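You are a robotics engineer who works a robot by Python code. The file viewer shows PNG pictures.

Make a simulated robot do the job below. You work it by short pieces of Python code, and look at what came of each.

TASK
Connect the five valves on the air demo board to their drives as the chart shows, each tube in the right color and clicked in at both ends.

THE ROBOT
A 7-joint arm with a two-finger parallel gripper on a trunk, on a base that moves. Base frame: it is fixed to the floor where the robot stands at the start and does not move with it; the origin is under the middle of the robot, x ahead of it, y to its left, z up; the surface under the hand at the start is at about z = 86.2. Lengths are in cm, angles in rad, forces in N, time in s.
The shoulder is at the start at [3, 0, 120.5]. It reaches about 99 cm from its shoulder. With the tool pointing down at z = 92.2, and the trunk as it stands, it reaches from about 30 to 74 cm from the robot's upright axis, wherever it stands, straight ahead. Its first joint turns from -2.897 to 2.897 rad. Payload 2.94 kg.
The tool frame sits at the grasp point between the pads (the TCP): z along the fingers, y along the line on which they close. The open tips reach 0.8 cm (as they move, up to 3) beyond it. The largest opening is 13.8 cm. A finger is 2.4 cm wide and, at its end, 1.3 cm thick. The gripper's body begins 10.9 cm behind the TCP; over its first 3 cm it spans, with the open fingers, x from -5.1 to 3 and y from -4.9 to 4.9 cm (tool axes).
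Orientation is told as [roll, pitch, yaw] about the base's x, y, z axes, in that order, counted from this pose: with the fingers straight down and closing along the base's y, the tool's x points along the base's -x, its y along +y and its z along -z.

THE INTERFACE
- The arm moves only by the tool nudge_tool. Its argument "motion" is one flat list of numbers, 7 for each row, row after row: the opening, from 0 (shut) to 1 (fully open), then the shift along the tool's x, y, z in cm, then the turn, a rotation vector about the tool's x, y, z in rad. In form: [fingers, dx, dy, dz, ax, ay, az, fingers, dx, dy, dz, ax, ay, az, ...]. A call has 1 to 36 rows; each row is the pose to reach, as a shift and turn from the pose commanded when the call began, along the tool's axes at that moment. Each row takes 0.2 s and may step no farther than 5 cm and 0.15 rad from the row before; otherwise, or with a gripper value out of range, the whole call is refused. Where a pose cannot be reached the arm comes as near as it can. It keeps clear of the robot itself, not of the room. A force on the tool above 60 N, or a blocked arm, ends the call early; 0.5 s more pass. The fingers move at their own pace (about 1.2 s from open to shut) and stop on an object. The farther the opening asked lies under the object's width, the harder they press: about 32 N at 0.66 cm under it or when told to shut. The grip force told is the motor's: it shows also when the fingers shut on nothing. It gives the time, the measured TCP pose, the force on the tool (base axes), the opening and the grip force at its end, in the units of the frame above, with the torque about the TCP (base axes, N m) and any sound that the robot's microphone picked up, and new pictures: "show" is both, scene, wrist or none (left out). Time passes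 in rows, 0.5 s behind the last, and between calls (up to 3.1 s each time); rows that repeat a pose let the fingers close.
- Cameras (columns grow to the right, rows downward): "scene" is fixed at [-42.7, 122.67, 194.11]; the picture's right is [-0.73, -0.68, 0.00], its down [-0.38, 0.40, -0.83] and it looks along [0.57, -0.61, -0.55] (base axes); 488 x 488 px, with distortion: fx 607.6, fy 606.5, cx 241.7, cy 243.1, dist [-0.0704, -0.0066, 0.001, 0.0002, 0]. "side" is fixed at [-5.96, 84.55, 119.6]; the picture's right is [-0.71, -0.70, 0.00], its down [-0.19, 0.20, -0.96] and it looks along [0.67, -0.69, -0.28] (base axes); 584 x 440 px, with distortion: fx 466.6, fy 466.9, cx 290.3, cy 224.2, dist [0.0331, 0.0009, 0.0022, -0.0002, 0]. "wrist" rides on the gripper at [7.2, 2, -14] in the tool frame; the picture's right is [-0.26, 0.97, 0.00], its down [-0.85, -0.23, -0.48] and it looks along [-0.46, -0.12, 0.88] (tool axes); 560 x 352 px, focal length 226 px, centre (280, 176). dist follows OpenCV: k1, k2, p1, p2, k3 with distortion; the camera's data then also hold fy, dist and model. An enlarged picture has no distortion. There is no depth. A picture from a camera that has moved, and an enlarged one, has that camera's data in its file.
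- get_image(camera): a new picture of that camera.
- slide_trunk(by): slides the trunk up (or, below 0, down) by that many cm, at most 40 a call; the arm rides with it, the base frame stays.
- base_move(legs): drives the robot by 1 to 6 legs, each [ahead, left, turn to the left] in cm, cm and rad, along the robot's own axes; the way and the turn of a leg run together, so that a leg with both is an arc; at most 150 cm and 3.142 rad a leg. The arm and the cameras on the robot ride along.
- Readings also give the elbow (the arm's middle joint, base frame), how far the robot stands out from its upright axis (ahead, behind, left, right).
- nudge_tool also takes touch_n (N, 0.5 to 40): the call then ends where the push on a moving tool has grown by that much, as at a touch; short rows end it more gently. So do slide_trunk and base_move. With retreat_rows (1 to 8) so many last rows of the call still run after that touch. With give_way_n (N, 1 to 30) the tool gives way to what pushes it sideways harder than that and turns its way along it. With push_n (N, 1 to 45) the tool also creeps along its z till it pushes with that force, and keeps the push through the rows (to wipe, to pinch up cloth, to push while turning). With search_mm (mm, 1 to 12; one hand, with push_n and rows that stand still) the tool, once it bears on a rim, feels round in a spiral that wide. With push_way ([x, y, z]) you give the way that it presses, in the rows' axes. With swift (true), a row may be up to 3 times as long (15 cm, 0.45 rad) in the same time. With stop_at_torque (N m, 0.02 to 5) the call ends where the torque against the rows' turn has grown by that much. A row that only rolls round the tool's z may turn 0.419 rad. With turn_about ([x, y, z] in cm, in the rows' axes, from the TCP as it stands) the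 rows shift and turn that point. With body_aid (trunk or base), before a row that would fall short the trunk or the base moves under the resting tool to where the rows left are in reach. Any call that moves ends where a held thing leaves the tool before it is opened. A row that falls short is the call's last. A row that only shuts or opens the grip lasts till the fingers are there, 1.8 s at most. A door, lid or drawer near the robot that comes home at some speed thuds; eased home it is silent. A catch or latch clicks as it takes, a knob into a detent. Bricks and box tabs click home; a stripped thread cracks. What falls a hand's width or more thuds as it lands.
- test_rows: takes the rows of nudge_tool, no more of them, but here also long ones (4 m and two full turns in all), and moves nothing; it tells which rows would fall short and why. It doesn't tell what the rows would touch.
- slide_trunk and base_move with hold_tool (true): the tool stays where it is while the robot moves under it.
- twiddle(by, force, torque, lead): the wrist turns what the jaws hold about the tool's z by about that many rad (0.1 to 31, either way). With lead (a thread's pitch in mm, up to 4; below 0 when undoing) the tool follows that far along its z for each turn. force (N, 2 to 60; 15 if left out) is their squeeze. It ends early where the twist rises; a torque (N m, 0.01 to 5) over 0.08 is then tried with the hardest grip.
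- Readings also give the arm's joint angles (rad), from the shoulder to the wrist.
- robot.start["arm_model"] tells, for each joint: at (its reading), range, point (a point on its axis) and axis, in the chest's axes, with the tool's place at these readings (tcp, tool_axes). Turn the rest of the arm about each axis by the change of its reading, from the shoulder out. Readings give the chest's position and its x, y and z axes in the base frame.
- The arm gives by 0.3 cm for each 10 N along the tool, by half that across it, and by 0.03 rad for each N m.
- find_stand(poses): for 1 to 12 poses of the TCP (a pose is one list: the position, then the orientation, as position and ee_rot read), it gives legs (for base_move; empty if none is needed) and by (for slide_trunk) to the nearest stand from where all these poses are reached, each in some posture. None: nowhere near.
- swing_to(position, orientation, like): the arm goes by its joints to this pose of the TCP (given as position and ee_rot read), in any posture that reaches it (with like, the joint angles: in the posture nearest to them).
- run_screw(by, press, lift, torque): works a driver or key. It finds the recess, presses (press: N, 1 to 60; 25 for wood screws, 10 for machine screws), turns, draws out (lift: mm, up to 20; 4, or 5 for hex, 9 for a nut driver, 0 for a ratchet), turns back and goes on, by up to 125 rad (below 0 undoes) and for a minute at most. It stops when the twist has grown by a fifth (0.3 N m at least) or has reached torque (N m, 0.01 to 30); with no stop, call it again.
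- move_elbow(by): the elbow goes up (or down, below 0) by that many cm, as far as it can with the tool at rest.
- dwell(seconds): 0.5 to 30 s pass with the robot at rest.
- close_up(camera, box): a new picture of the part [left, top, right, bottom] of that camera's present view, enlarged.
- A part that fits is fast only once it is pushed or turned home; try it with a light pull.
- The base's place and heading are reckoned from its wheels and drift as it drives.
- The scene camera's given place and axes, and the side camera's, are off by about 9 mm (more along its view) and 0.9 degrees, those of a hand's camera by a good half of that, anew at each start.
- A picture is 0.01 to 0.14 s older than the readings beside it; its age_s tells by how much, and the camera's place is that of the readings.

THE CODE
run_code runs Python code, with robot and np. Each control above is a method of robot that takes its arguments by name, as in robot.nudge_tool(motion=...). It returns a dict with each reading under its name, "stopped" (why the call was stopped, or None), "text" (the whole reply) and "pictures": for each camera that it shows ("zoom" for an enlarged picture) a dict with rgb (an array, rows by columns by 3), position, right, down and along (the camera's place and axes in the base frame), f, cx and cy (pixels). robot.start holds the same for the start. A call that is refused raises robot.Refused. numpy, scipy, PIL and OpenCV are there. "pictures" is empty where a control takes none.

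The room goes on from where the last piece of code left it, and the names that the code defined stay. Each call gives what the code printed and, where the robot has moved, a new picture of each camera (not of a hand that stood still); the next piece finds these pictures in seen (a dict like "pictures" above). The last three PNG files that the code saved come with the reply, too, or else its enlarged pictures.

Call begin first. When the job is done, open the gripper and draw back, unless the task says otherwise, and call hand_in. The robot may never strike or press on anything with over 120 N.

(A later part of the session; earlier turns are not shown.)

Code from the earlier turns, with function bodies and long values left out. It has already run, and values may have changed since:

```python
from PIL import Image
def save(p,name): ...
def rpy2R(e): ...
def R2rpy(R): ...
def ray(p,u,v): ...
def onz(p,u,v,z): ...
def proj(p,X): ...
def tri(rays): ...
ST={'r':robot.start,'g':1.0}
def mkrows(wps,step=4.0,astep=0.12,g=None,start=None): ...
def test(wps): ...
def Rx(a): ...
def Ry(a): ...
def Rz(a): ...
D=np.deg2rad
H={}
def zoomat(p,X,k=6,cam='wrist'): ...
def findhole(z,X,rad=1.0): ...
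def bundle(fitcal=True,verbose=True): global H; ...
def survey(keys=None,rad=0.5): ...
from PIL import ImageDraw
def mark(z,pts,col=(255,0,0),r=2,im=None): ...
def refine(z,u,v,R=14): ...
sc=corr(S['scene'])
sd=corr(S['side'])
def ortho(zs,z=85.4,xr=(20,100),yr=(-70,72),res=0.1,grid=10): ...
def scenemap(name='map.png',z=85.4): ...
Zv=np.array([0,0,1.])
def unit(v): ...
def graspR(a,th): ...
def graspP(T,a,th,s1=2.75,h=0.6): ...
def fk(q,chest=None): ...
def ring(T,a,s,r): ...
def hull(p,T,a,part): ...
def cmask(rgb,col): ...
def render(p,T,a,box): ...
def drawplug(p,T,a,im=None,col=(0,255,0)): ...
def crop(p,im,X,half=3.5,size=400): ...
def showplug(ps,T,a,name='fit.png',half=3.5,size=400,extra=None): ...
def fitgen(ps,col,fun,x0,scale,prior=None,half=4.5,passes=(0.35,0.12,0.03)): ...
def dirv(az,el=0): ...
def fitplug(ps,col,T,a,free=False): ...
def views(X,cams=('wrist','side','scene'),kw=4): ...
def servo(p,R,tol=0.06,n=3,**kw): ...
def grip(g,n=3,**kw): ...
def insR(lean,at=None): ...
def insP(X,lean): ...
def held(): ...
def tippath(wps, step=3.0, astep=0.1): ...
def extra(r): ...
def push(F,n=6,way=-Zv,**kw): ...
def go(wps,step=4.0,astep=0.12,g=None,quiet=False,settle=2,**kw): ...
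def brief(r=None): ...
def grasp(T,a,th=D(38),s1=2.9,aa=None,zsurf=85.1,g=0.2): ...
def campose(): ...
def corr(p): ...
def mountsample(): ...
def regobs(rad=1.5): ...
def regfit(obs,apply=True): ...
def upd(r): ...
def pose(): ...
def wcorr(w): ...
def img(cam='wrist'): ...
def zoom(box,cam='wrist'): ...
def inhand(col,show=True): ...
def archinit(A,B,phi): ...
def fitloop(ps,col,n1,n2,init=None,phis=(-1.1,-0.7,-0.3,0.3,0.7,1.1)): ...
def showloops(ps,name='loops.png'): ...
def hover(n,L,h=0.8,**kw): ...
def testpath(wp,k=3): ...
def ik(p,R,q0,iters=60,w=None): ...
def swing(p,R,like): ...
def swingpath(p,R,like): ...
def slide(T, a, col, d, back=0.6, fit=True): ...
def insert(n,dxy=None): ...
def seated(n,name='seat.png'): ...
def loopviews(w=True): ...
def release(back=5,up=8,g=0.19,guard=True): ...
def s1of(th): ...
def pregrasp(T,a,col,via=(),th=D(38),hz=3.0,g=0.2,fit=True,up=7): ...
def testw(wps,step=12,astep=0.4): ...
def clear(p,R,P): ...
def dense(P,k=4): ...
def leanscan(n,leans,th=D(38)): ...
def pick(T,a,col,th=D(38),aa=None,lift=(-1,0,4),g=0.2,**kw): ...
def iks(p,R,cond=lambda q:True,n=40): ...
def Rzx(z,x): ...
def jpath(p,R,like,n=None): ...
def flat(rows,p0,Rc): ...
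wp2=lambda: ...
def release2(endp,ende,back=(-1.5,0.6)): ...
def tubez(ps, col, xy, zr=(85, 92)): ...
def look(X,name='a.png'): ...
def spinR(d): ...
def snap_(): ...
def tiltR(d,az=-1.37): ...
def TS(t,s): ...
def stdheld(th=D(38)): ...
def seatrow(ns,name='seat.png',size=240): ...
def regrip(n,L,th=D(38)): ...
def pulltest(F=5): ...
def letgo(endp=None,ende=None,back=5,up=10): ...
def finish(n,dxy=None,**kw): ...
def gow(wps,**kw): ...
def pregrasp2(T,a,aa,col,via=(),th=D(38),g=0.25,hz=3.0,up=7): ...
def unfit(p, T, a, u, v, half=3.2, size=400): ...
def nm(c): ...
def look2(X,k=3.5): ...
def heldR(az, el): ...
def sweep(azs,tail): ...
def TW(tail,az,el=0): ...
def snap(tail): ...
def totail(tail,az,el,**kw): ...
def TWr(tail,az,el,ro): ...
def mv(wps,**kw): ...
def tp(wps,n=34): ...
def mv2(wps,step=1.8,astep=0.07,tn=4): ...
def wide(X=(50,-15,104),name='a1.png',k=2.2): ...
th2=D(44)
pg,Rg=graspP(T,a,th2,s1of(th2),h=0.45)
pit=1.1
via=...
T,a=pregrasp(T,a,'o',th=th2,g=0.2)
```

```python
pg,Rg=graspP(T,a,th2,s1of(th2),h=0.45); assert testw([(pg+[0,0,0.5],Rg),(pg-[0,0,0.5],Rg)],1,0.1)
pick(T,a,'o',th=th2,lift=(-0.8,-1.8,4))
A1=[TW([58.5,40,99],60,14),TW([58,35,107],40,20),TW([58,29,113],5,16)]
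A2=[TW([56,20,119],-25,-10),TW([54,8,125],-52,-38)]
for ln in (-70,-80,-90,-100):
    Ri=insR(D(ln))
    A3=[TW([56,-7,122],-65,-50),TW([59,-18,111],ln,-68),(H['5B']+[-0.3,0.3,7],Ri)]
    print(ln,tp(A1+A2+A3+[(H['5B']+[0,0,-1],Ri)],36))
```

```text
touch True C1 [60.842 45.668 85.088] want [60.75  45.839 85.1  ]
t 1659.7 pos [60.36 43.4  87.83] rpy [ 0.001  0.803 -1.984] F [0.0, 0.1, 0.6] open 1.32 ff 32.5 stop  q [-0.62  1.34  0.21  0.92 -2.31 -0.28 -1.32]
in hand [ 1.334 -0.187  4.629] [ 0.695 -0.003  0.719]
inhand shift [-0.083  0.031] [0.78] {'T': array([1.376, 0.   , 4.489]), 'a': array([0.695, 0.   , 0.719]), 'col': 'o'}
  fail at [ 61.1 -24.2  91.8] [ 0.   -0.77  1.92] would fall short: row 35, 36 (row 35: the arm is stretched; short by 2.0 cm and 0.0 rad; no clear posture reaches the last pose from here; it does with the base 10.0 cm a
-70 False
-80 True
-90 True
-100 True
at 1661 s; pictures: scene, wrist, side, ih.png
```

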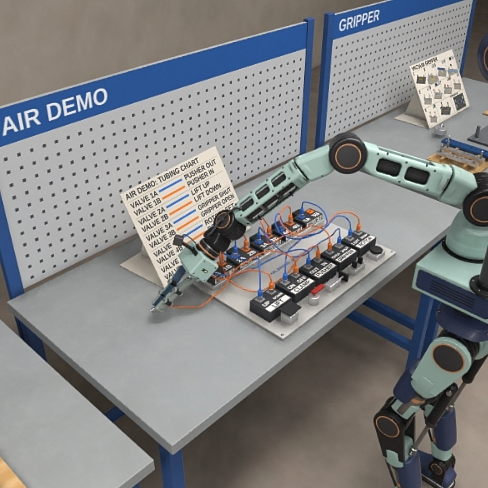

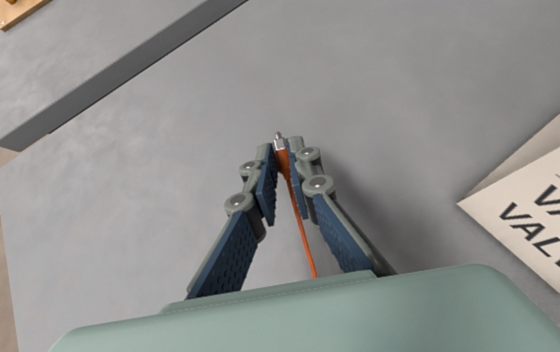

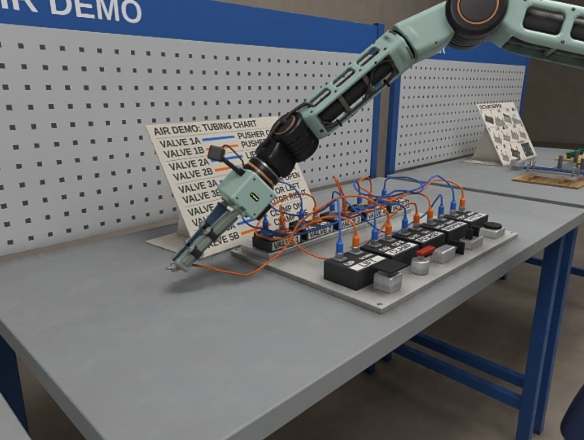

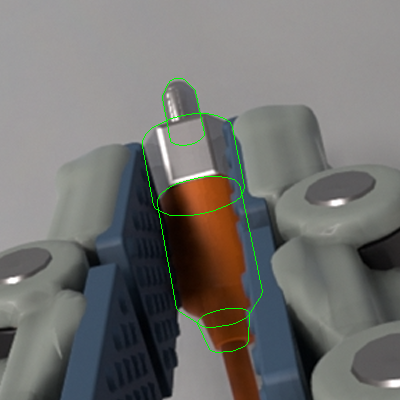

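```python
try:
    mv2(A1,step=1.5,astep=0.06); print(ST['r']['elbow']); wide((54,18,102),name='a2.png')
    mv2(A2,step=1.5,astep=0.06); print(ST['r']['elbow'])
finally: wide((52,5,108))
```

```text
t 1673.0 pos [ 56.9   27.55 114.97] rpy [ 0.009  1.085 -3.057] F [-0.3, -0.8, 0.0] open 1.32 ff 32.0 stop  q [-0.17  1.08  1.28  1.68 -2.19  1.46 -1.29]
[33.7, -7.98, 137.03]
t 1683.8 pos [ 54.4    5.85 126.83] rpy [0.004 0.135 2.233] F [-0.5, -0.2, -0.2] open 1.32 ff 31.7 stop  q [ 0.12  0.84  1.38  1.05 -0.98  1.81 -1.34]
[29.96, -16.74, 144.29]
at 1684 s; pictures: scene, wrist, side, a2.png, a1.png
```

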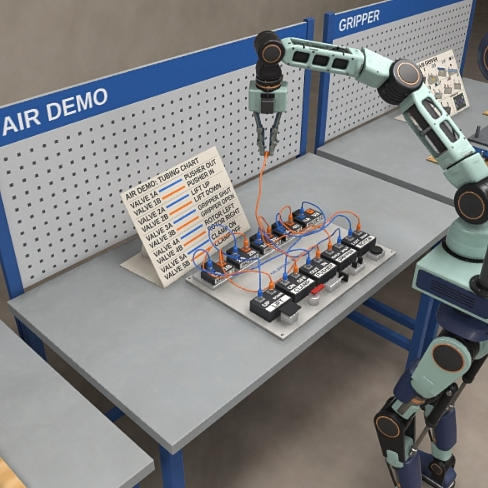

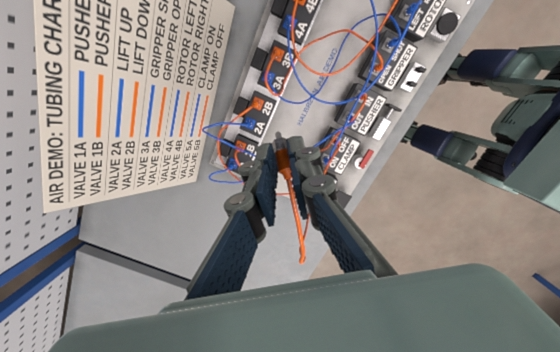

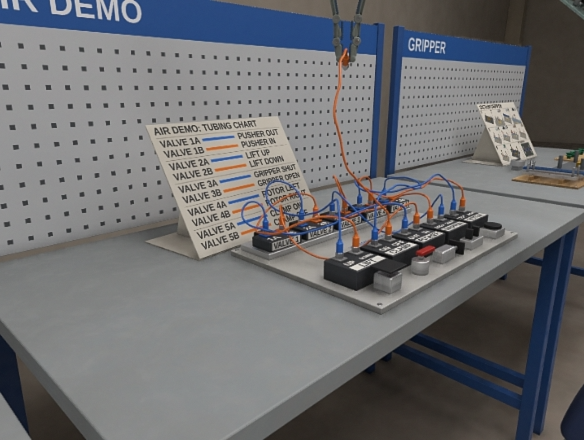

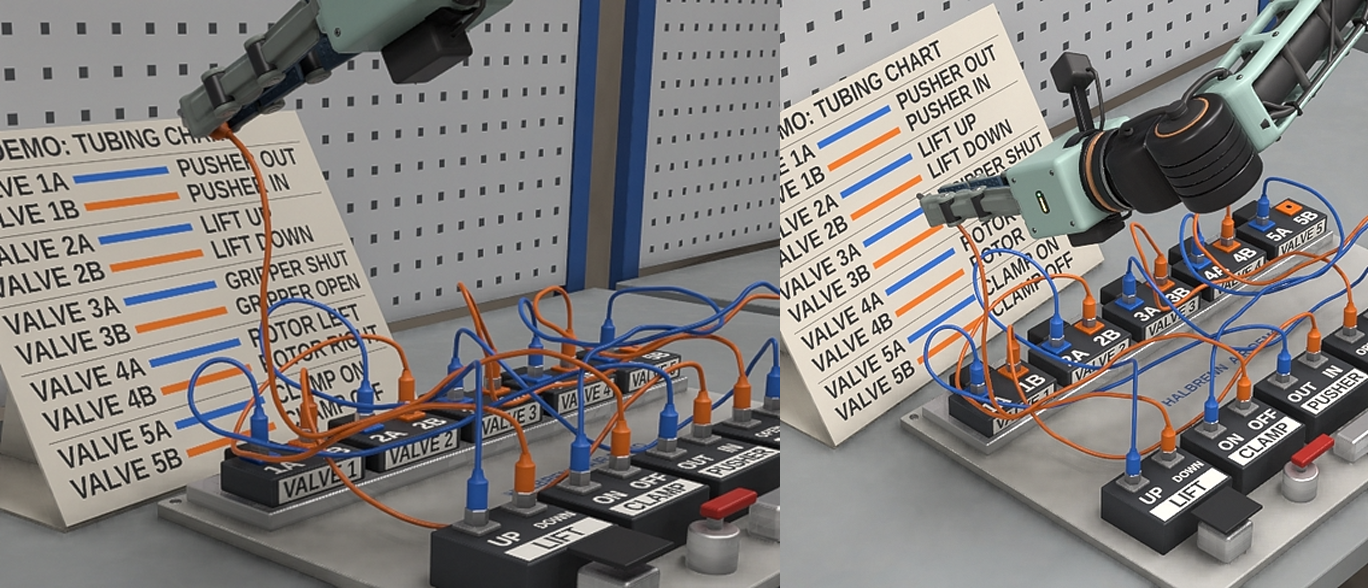

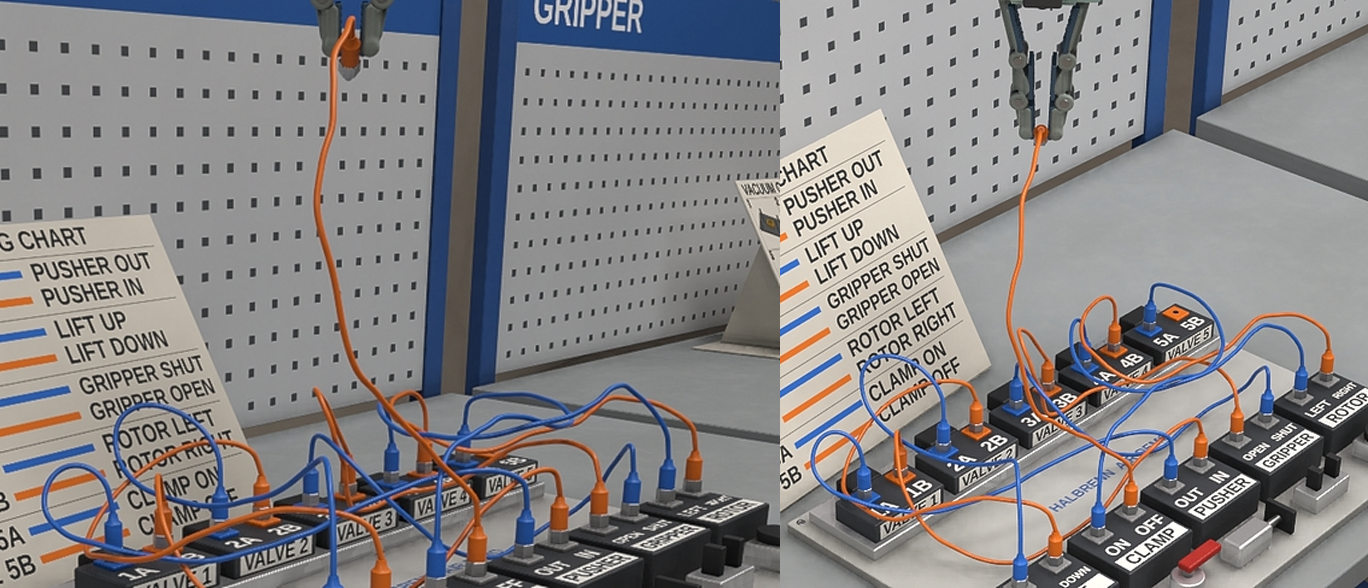

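```python
LN=D(-86); Ri=insR(LN)
A3=[TW([55,-7,122],-65,-50),TW([58,-18,111],-82,-68),(H['5B']+[-0.3,0.3,7],Ri)]
assert tp(A3+[(H['5B']+[0,0,-1],Ri)])
try: mv2(A3,step=1.3,astep=0.06); print(ST['r']['elbow'])
finally: wide((53,-10,99),k=2.6)
T2,a2=held(); ps=views(T2-2*a2); showplug(ps,T2,a2)
```

```text
t 1702.6 pos [ 60.39 -27.12 101.34] rpy [-0.01  -0.765  1.638] F [-0.5, 0.3, -0.4] open 1.32 ff 32.0 stop  q [ 0.92  1.49  1.42  0.96 -0.65  1.54 -1.66]
[26.24, -43.15, 123.43]
at 1703 s; pictures: scene, wrist, side, a1.png, fit.png
```

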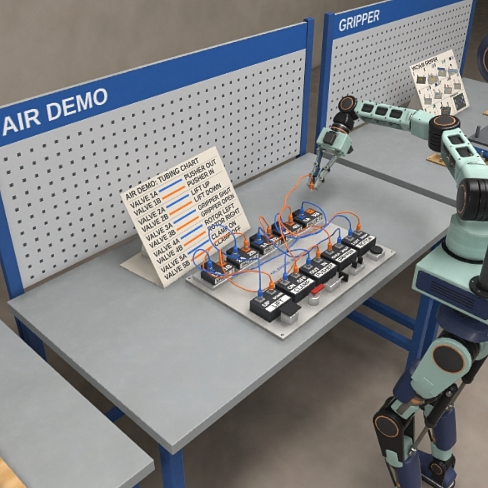

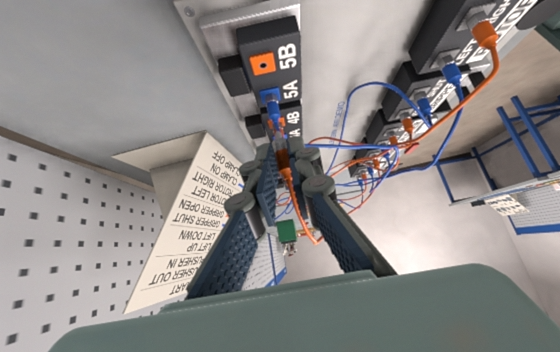

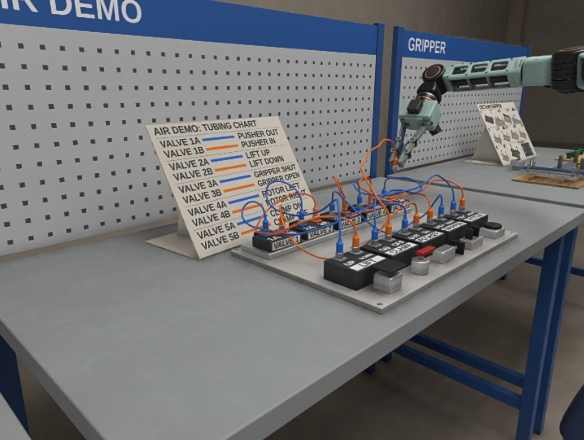

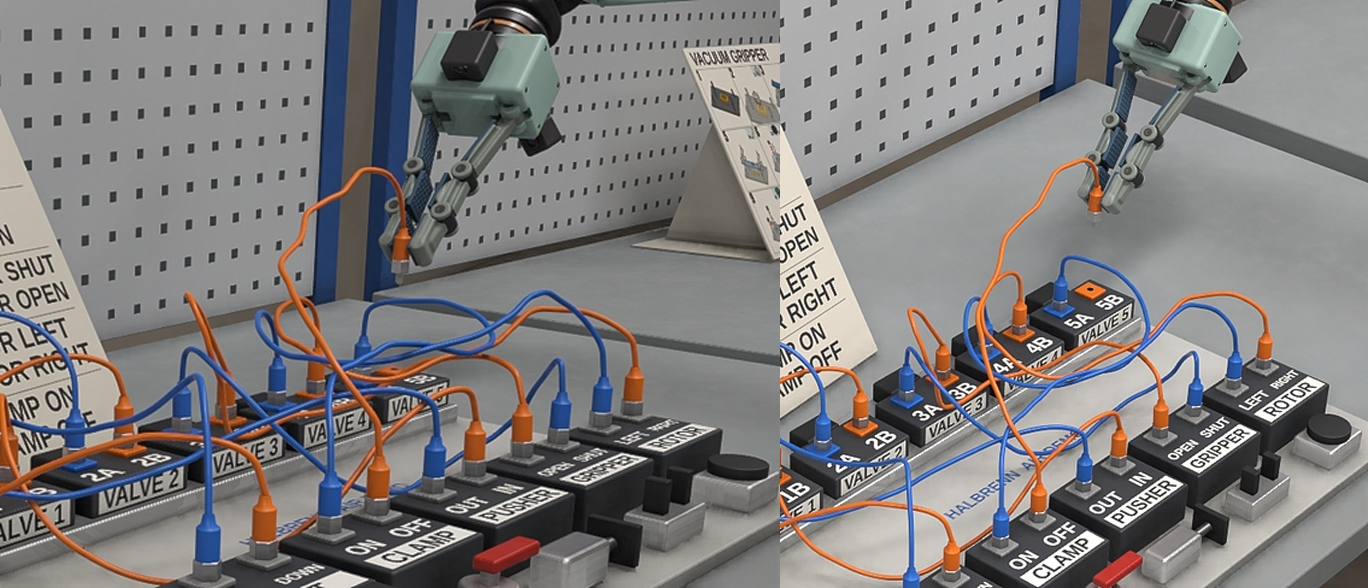

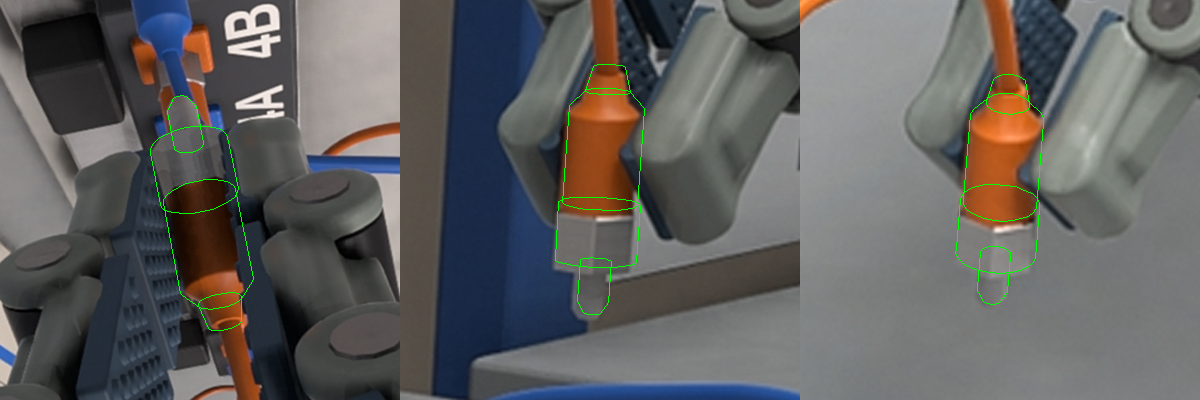

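```python
wp=tippath([(H['5B']+[0,0,4.5],Ri),(H['5B']+[0,0,2.5],Ri)],step=0.6); assert testpath(wp)
r=go(wp,touch_n=4); assert not r['stopped']
ps=hover('5B',LN,h=0.9)
```

```text
t 1705.2 pos [ 60.72 -27.72  96.83] rpy [-0.004 -0.772  1.631] F [0.3, -1.2, -0.8] open 1.32 ff 31.7 stop  q [ 0.89  1.55  1.38  0.89 -0.66  1.53 -1.73]
tip-hole [-0.03  -0.036  0.814] [-0.005 -0.002 -1.   ] F [-0.2, -0.8, 0.4]
at 1706 s; pictures: scene, wrist, side, fit.png
```

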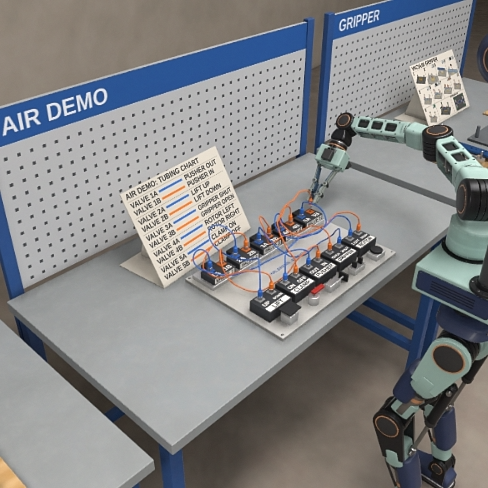

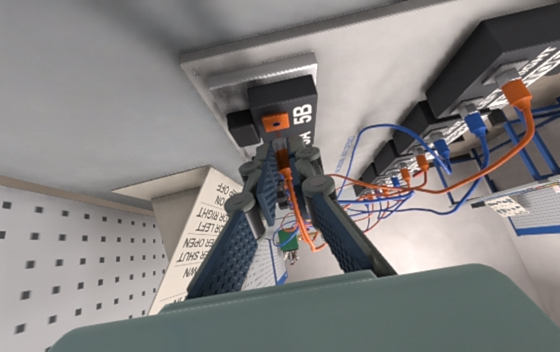

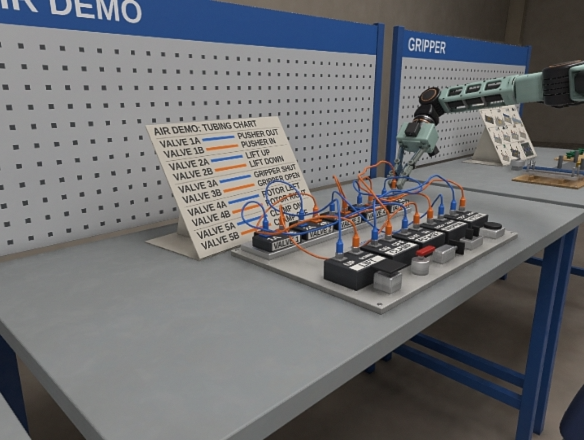

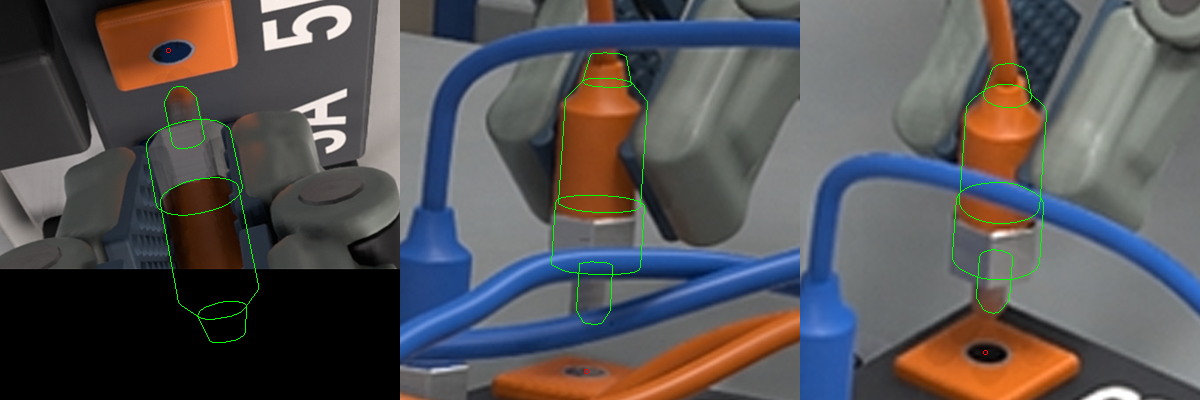

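```python
pp,RR=pose(); print(testw([(pp-[0,0,2],RR),(pp-[0,0,2]-RR[:,2]*5,RR),(pp-RR[:,2]*5+[0,0,9],RR)],2,0.1))
finish('5B',(-0.03,0.02),back=5,up=11)
```

```text
True
touch at [-0.06  -0.045 -0.224] [0.6, -0.3, -1.2]
push 7 tip [ 61.08  -24.32   89.833] F [0.2, -1.1, 6.5] open 1.32 ['mean force: [-0.19, -0.78, 5.54]']
on the rim? searching
push 17 tip [ 61.225 -24.058  89.508] F [-4.0, -0.5, 0.8] open 1.32 ['mean force: [-0.11, -0.35, 7.56]', 'the tool went since the first touch: [0.21, 0.12, -0.28]', 'stopped in row 3: it sank and bears again, or is held from two sides; the commanded pose is now the measured one']
push 17 tip [ 61.252 -24.159  89.187] F [-3.3, -0.8, 15.5] open 1.32 ['mean force: [-3.25, -0.69, 13.82]', 'heard: snap']
SNAP [ 0.036  0.1   -0.907]
push 2 tip [ 61.233 -24.177  89.178] F [-2.4, 0.7, 0.9] open 1.32 ['mean force: [-3.73, -0.54, 5.63]']
push 5 tip [ 61.093 -24.229  89.057] F [-2.8, 0.5, -3.6] open 1.32 ['mean force: [-2.97, 0.22, -4.82]']
PULL [-2.97, 0.22, -4.82] rise -0.12 held
push 1.5 tip [ 61.083 -24.233  89.056] F [-3.8, -0.3, 3.6] open 1.32 ['mean force: [-3.11, -0.37, -0.28]']
t 1727.6 pos [ 60.63 -27.67  93.24] rpy [ 0.05  -0.779  1.573] F [-0.1, 0.2, -0.6] open 2.64 ff 0.1 stop  q [ 0.85  1.59  1.31  0.83 -0.63  1.52 -1.75]
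t 1734.6 pos [ 61.21 -31.05 107.8 ] rpy [ 0.041 -0.774  1.579] F [-0.5, 0.3, 0.3] open 2.64 ff 0.1 stop  q [ 0.82  1.39  1.34  0.67 -0.52  1.74 -1.71]
at 1735 s; pictures: scene, wrist, side, seat.png
```

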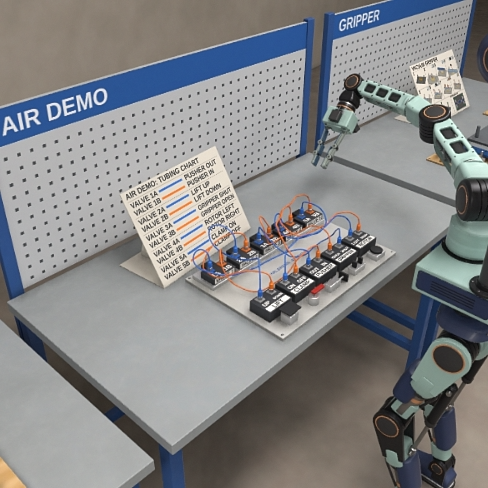

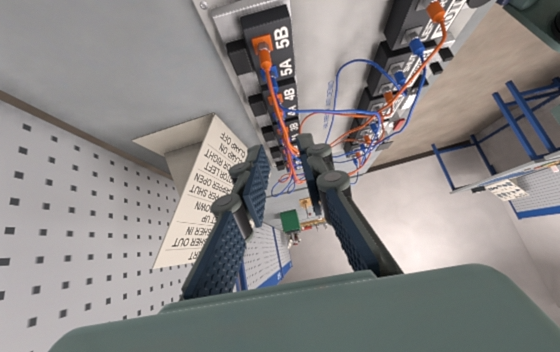

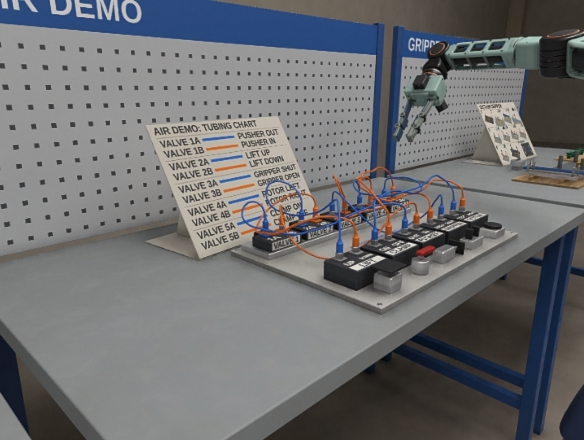

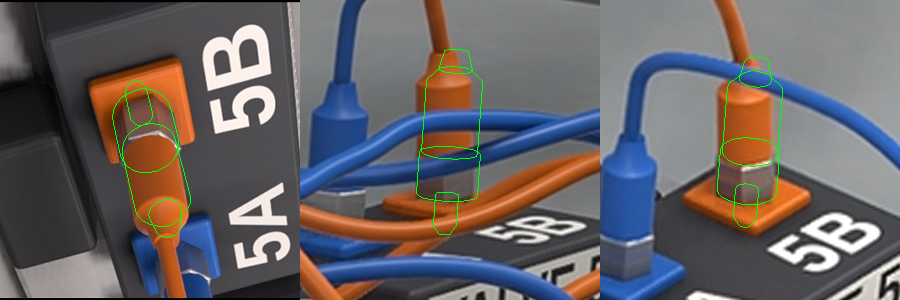

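```python
gow([(np.array([56,-33,118.]),rpy2R([0,-0.4,1.2])),(np.array([40,-36,122.]),rpy2R([0,0,0]))],g=1.0,settle=6)
def sheet(ns,name):
    rows=[]
    for cam,cp in (('side',sd),('scene',sc)):
        tl=[]
        for n in ns:
            X=H[n]-[0,0,0.93]; z=zoomat(cp,X+[0,0,2],6,cam); showplug([z],X,-Zv,name='tmp_.png',size=270,half=3.6)
            im=Image.open('tmp_.png').convert('RGB'); ImageDraw.Draw(im).text((4,4),n,fill=(255,255,0)); tl.append(np.array(im))
        rows.append(tl)
    import os; os.remove('tmp_.png')
    save(np.vstack([np.hstack(rows[0][:5]),np.hstack(rows[1][:5]),np.hstack(rows[0][5:]),np.hstack(rows[1][5:])]),name)
sheet(['1A','1B','2A','2B','3A','3B','4A','4B','5A','5B'],'v.png')
sheet(['UP','DOWN','ON','OFF','OUT','IN','OPEN','SHUT','LEFT','RIGHT'],'d.png')
zs=scenemap()
```

```text
t 1739.2 pos [ 39.26 -37.09 122.  ] rpy [ 0.006  0.002 -0.011] F [0.1, -1.0, 0.2] open 13.81 ff 0.1 stop  q [ 1.57  0.35  1.32  1.73 -0.34  1.34 -0.19]
at 1739 s; pictures: scene, wrist, side, v.png, d.png, map.png
```

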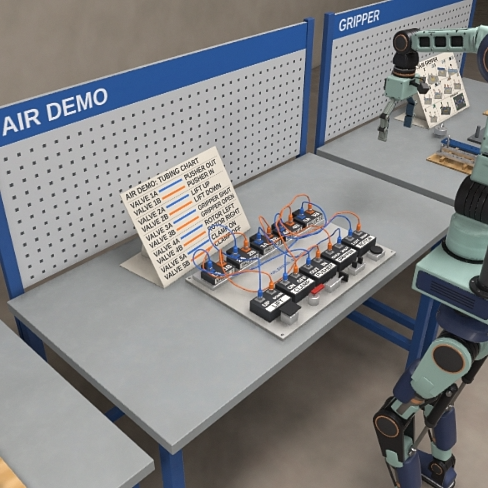

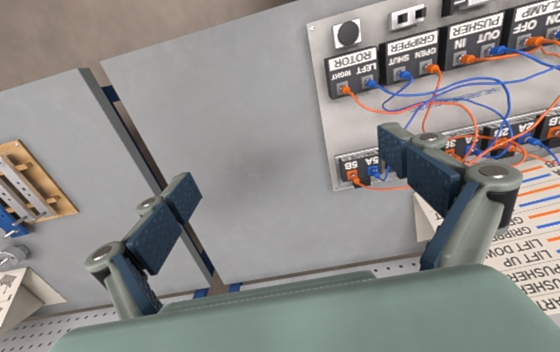

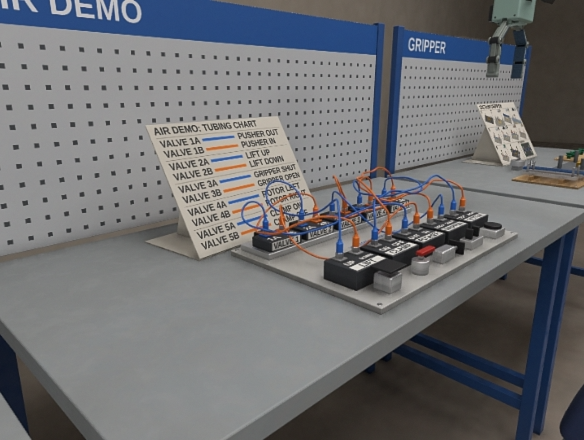

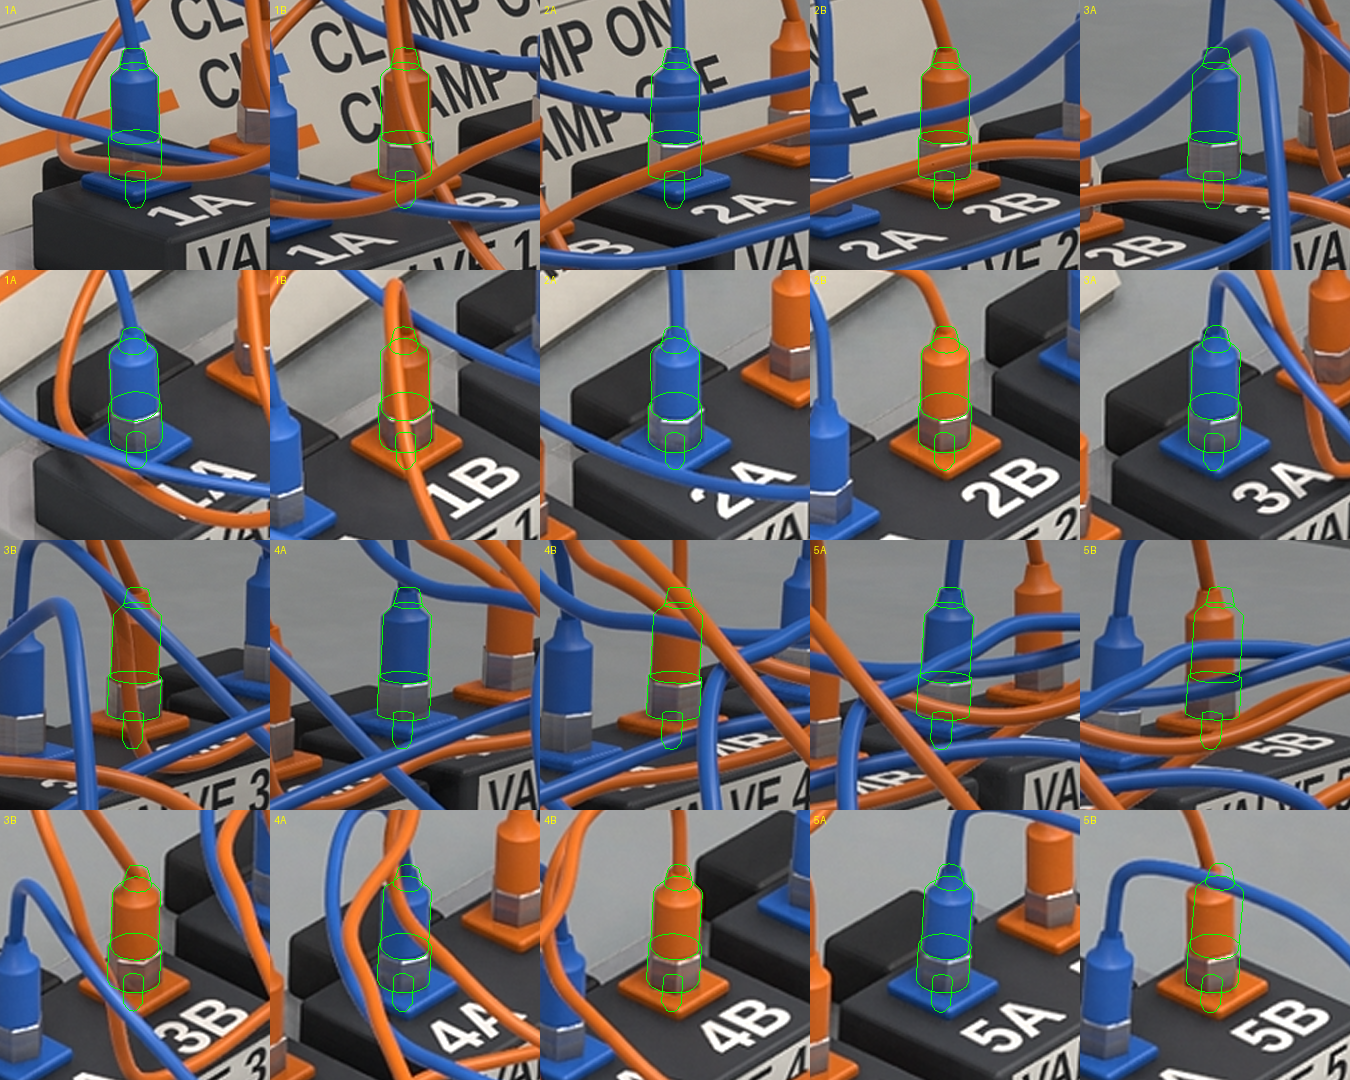

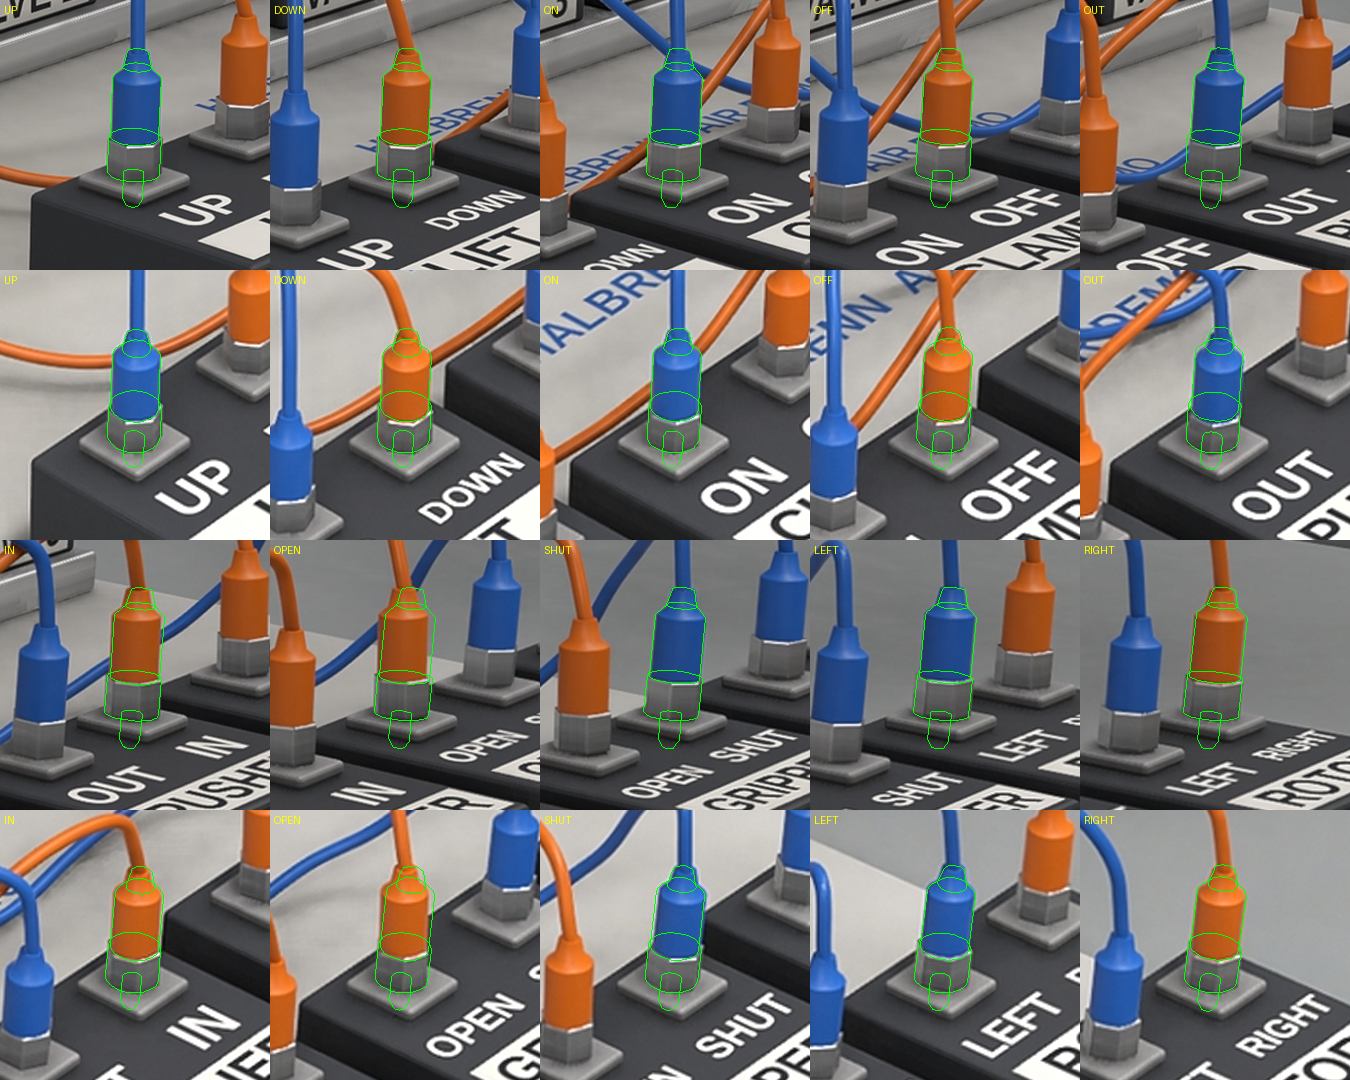

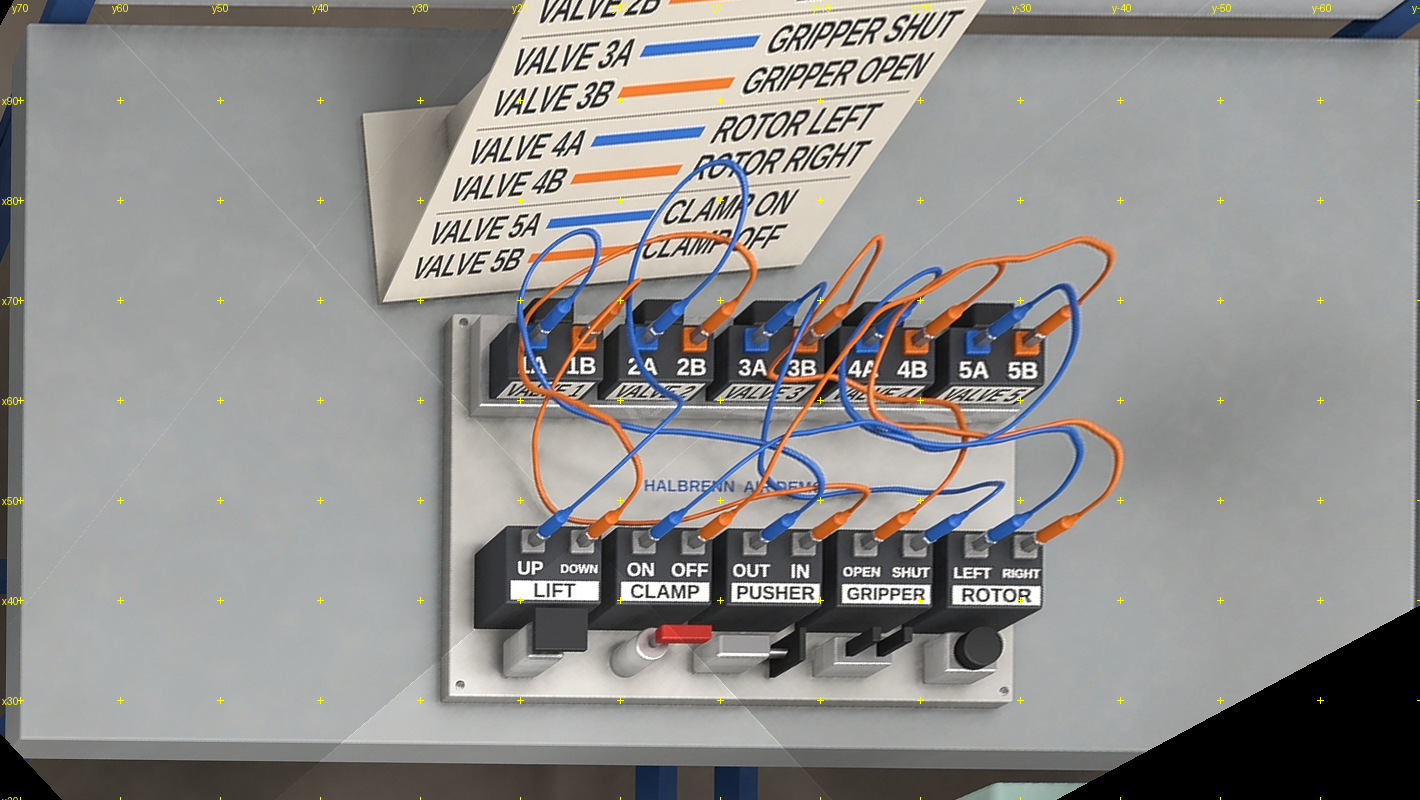

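```python
r=upd(robot.dwell(seconds=8)); print(extra(r)); brief()
z=zoomat(sd,np.array([78,13,98.]),2.6,'side'); save(z['rgb'],'a2.png')
wide((51,-1,93),k=2.0)
```

```text
['mean force: [-0.03, -0.06, 0.01]']
t 1747.2 pos [ 39.27 -37.04 122.01] rpy [ 0.006  0.002 -0.009] F [0.0, -1.1, -0.1] open 13.81 ff 0.0 stop  q [ 1.57  0.35  1.32  1.73 -0.34  1.34 -0.19]
at 1747 s; pictures: scene, wrist, side, a2.png, a1.png
```

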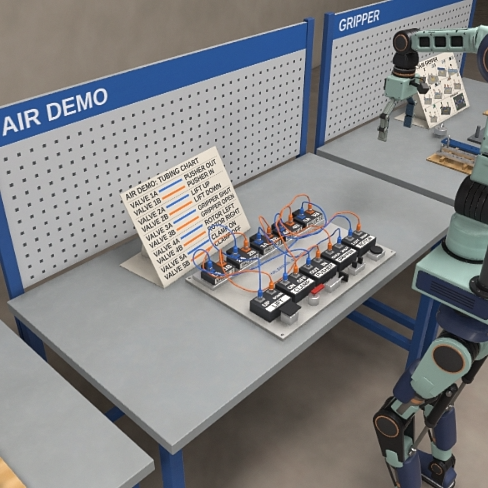

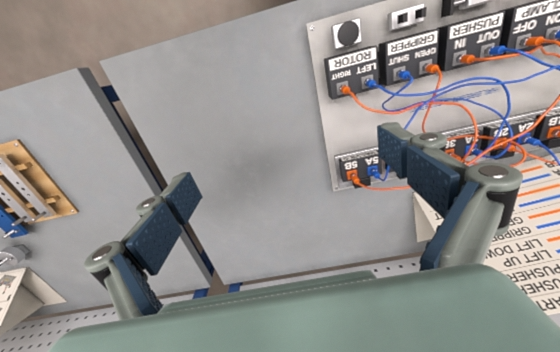

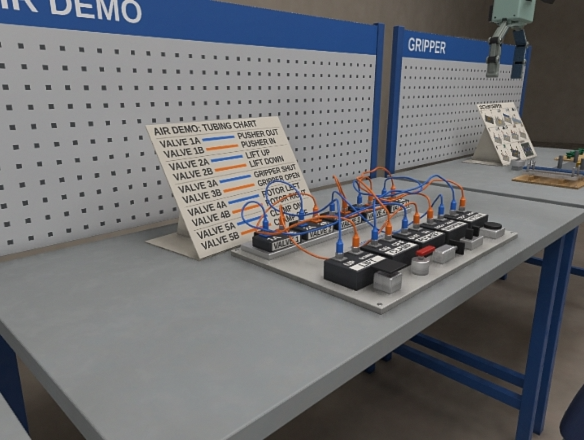

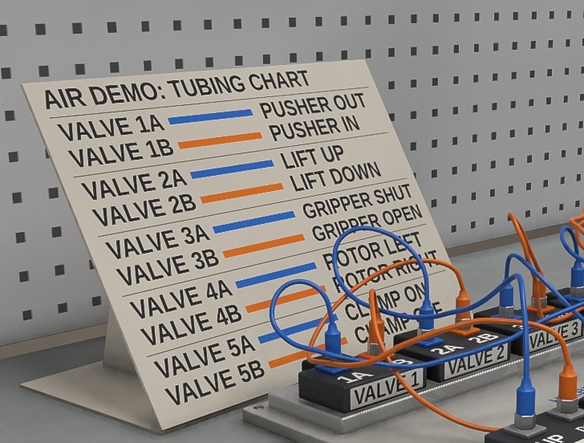

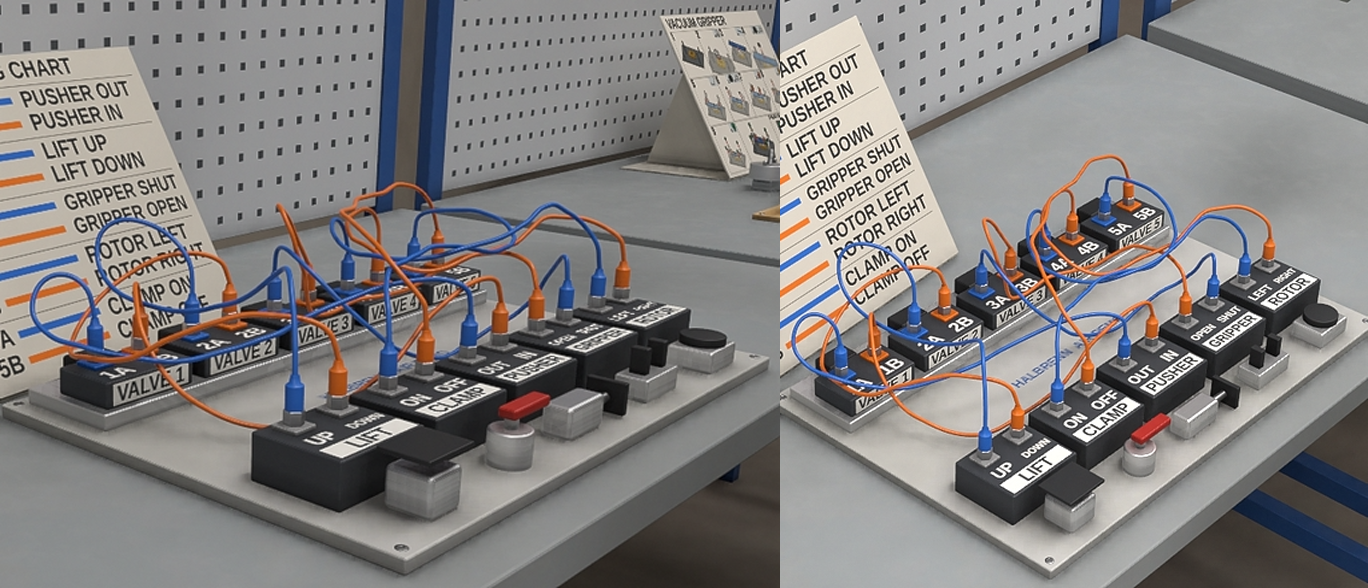

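Request:
hand_in()

```text
Handed in.
```

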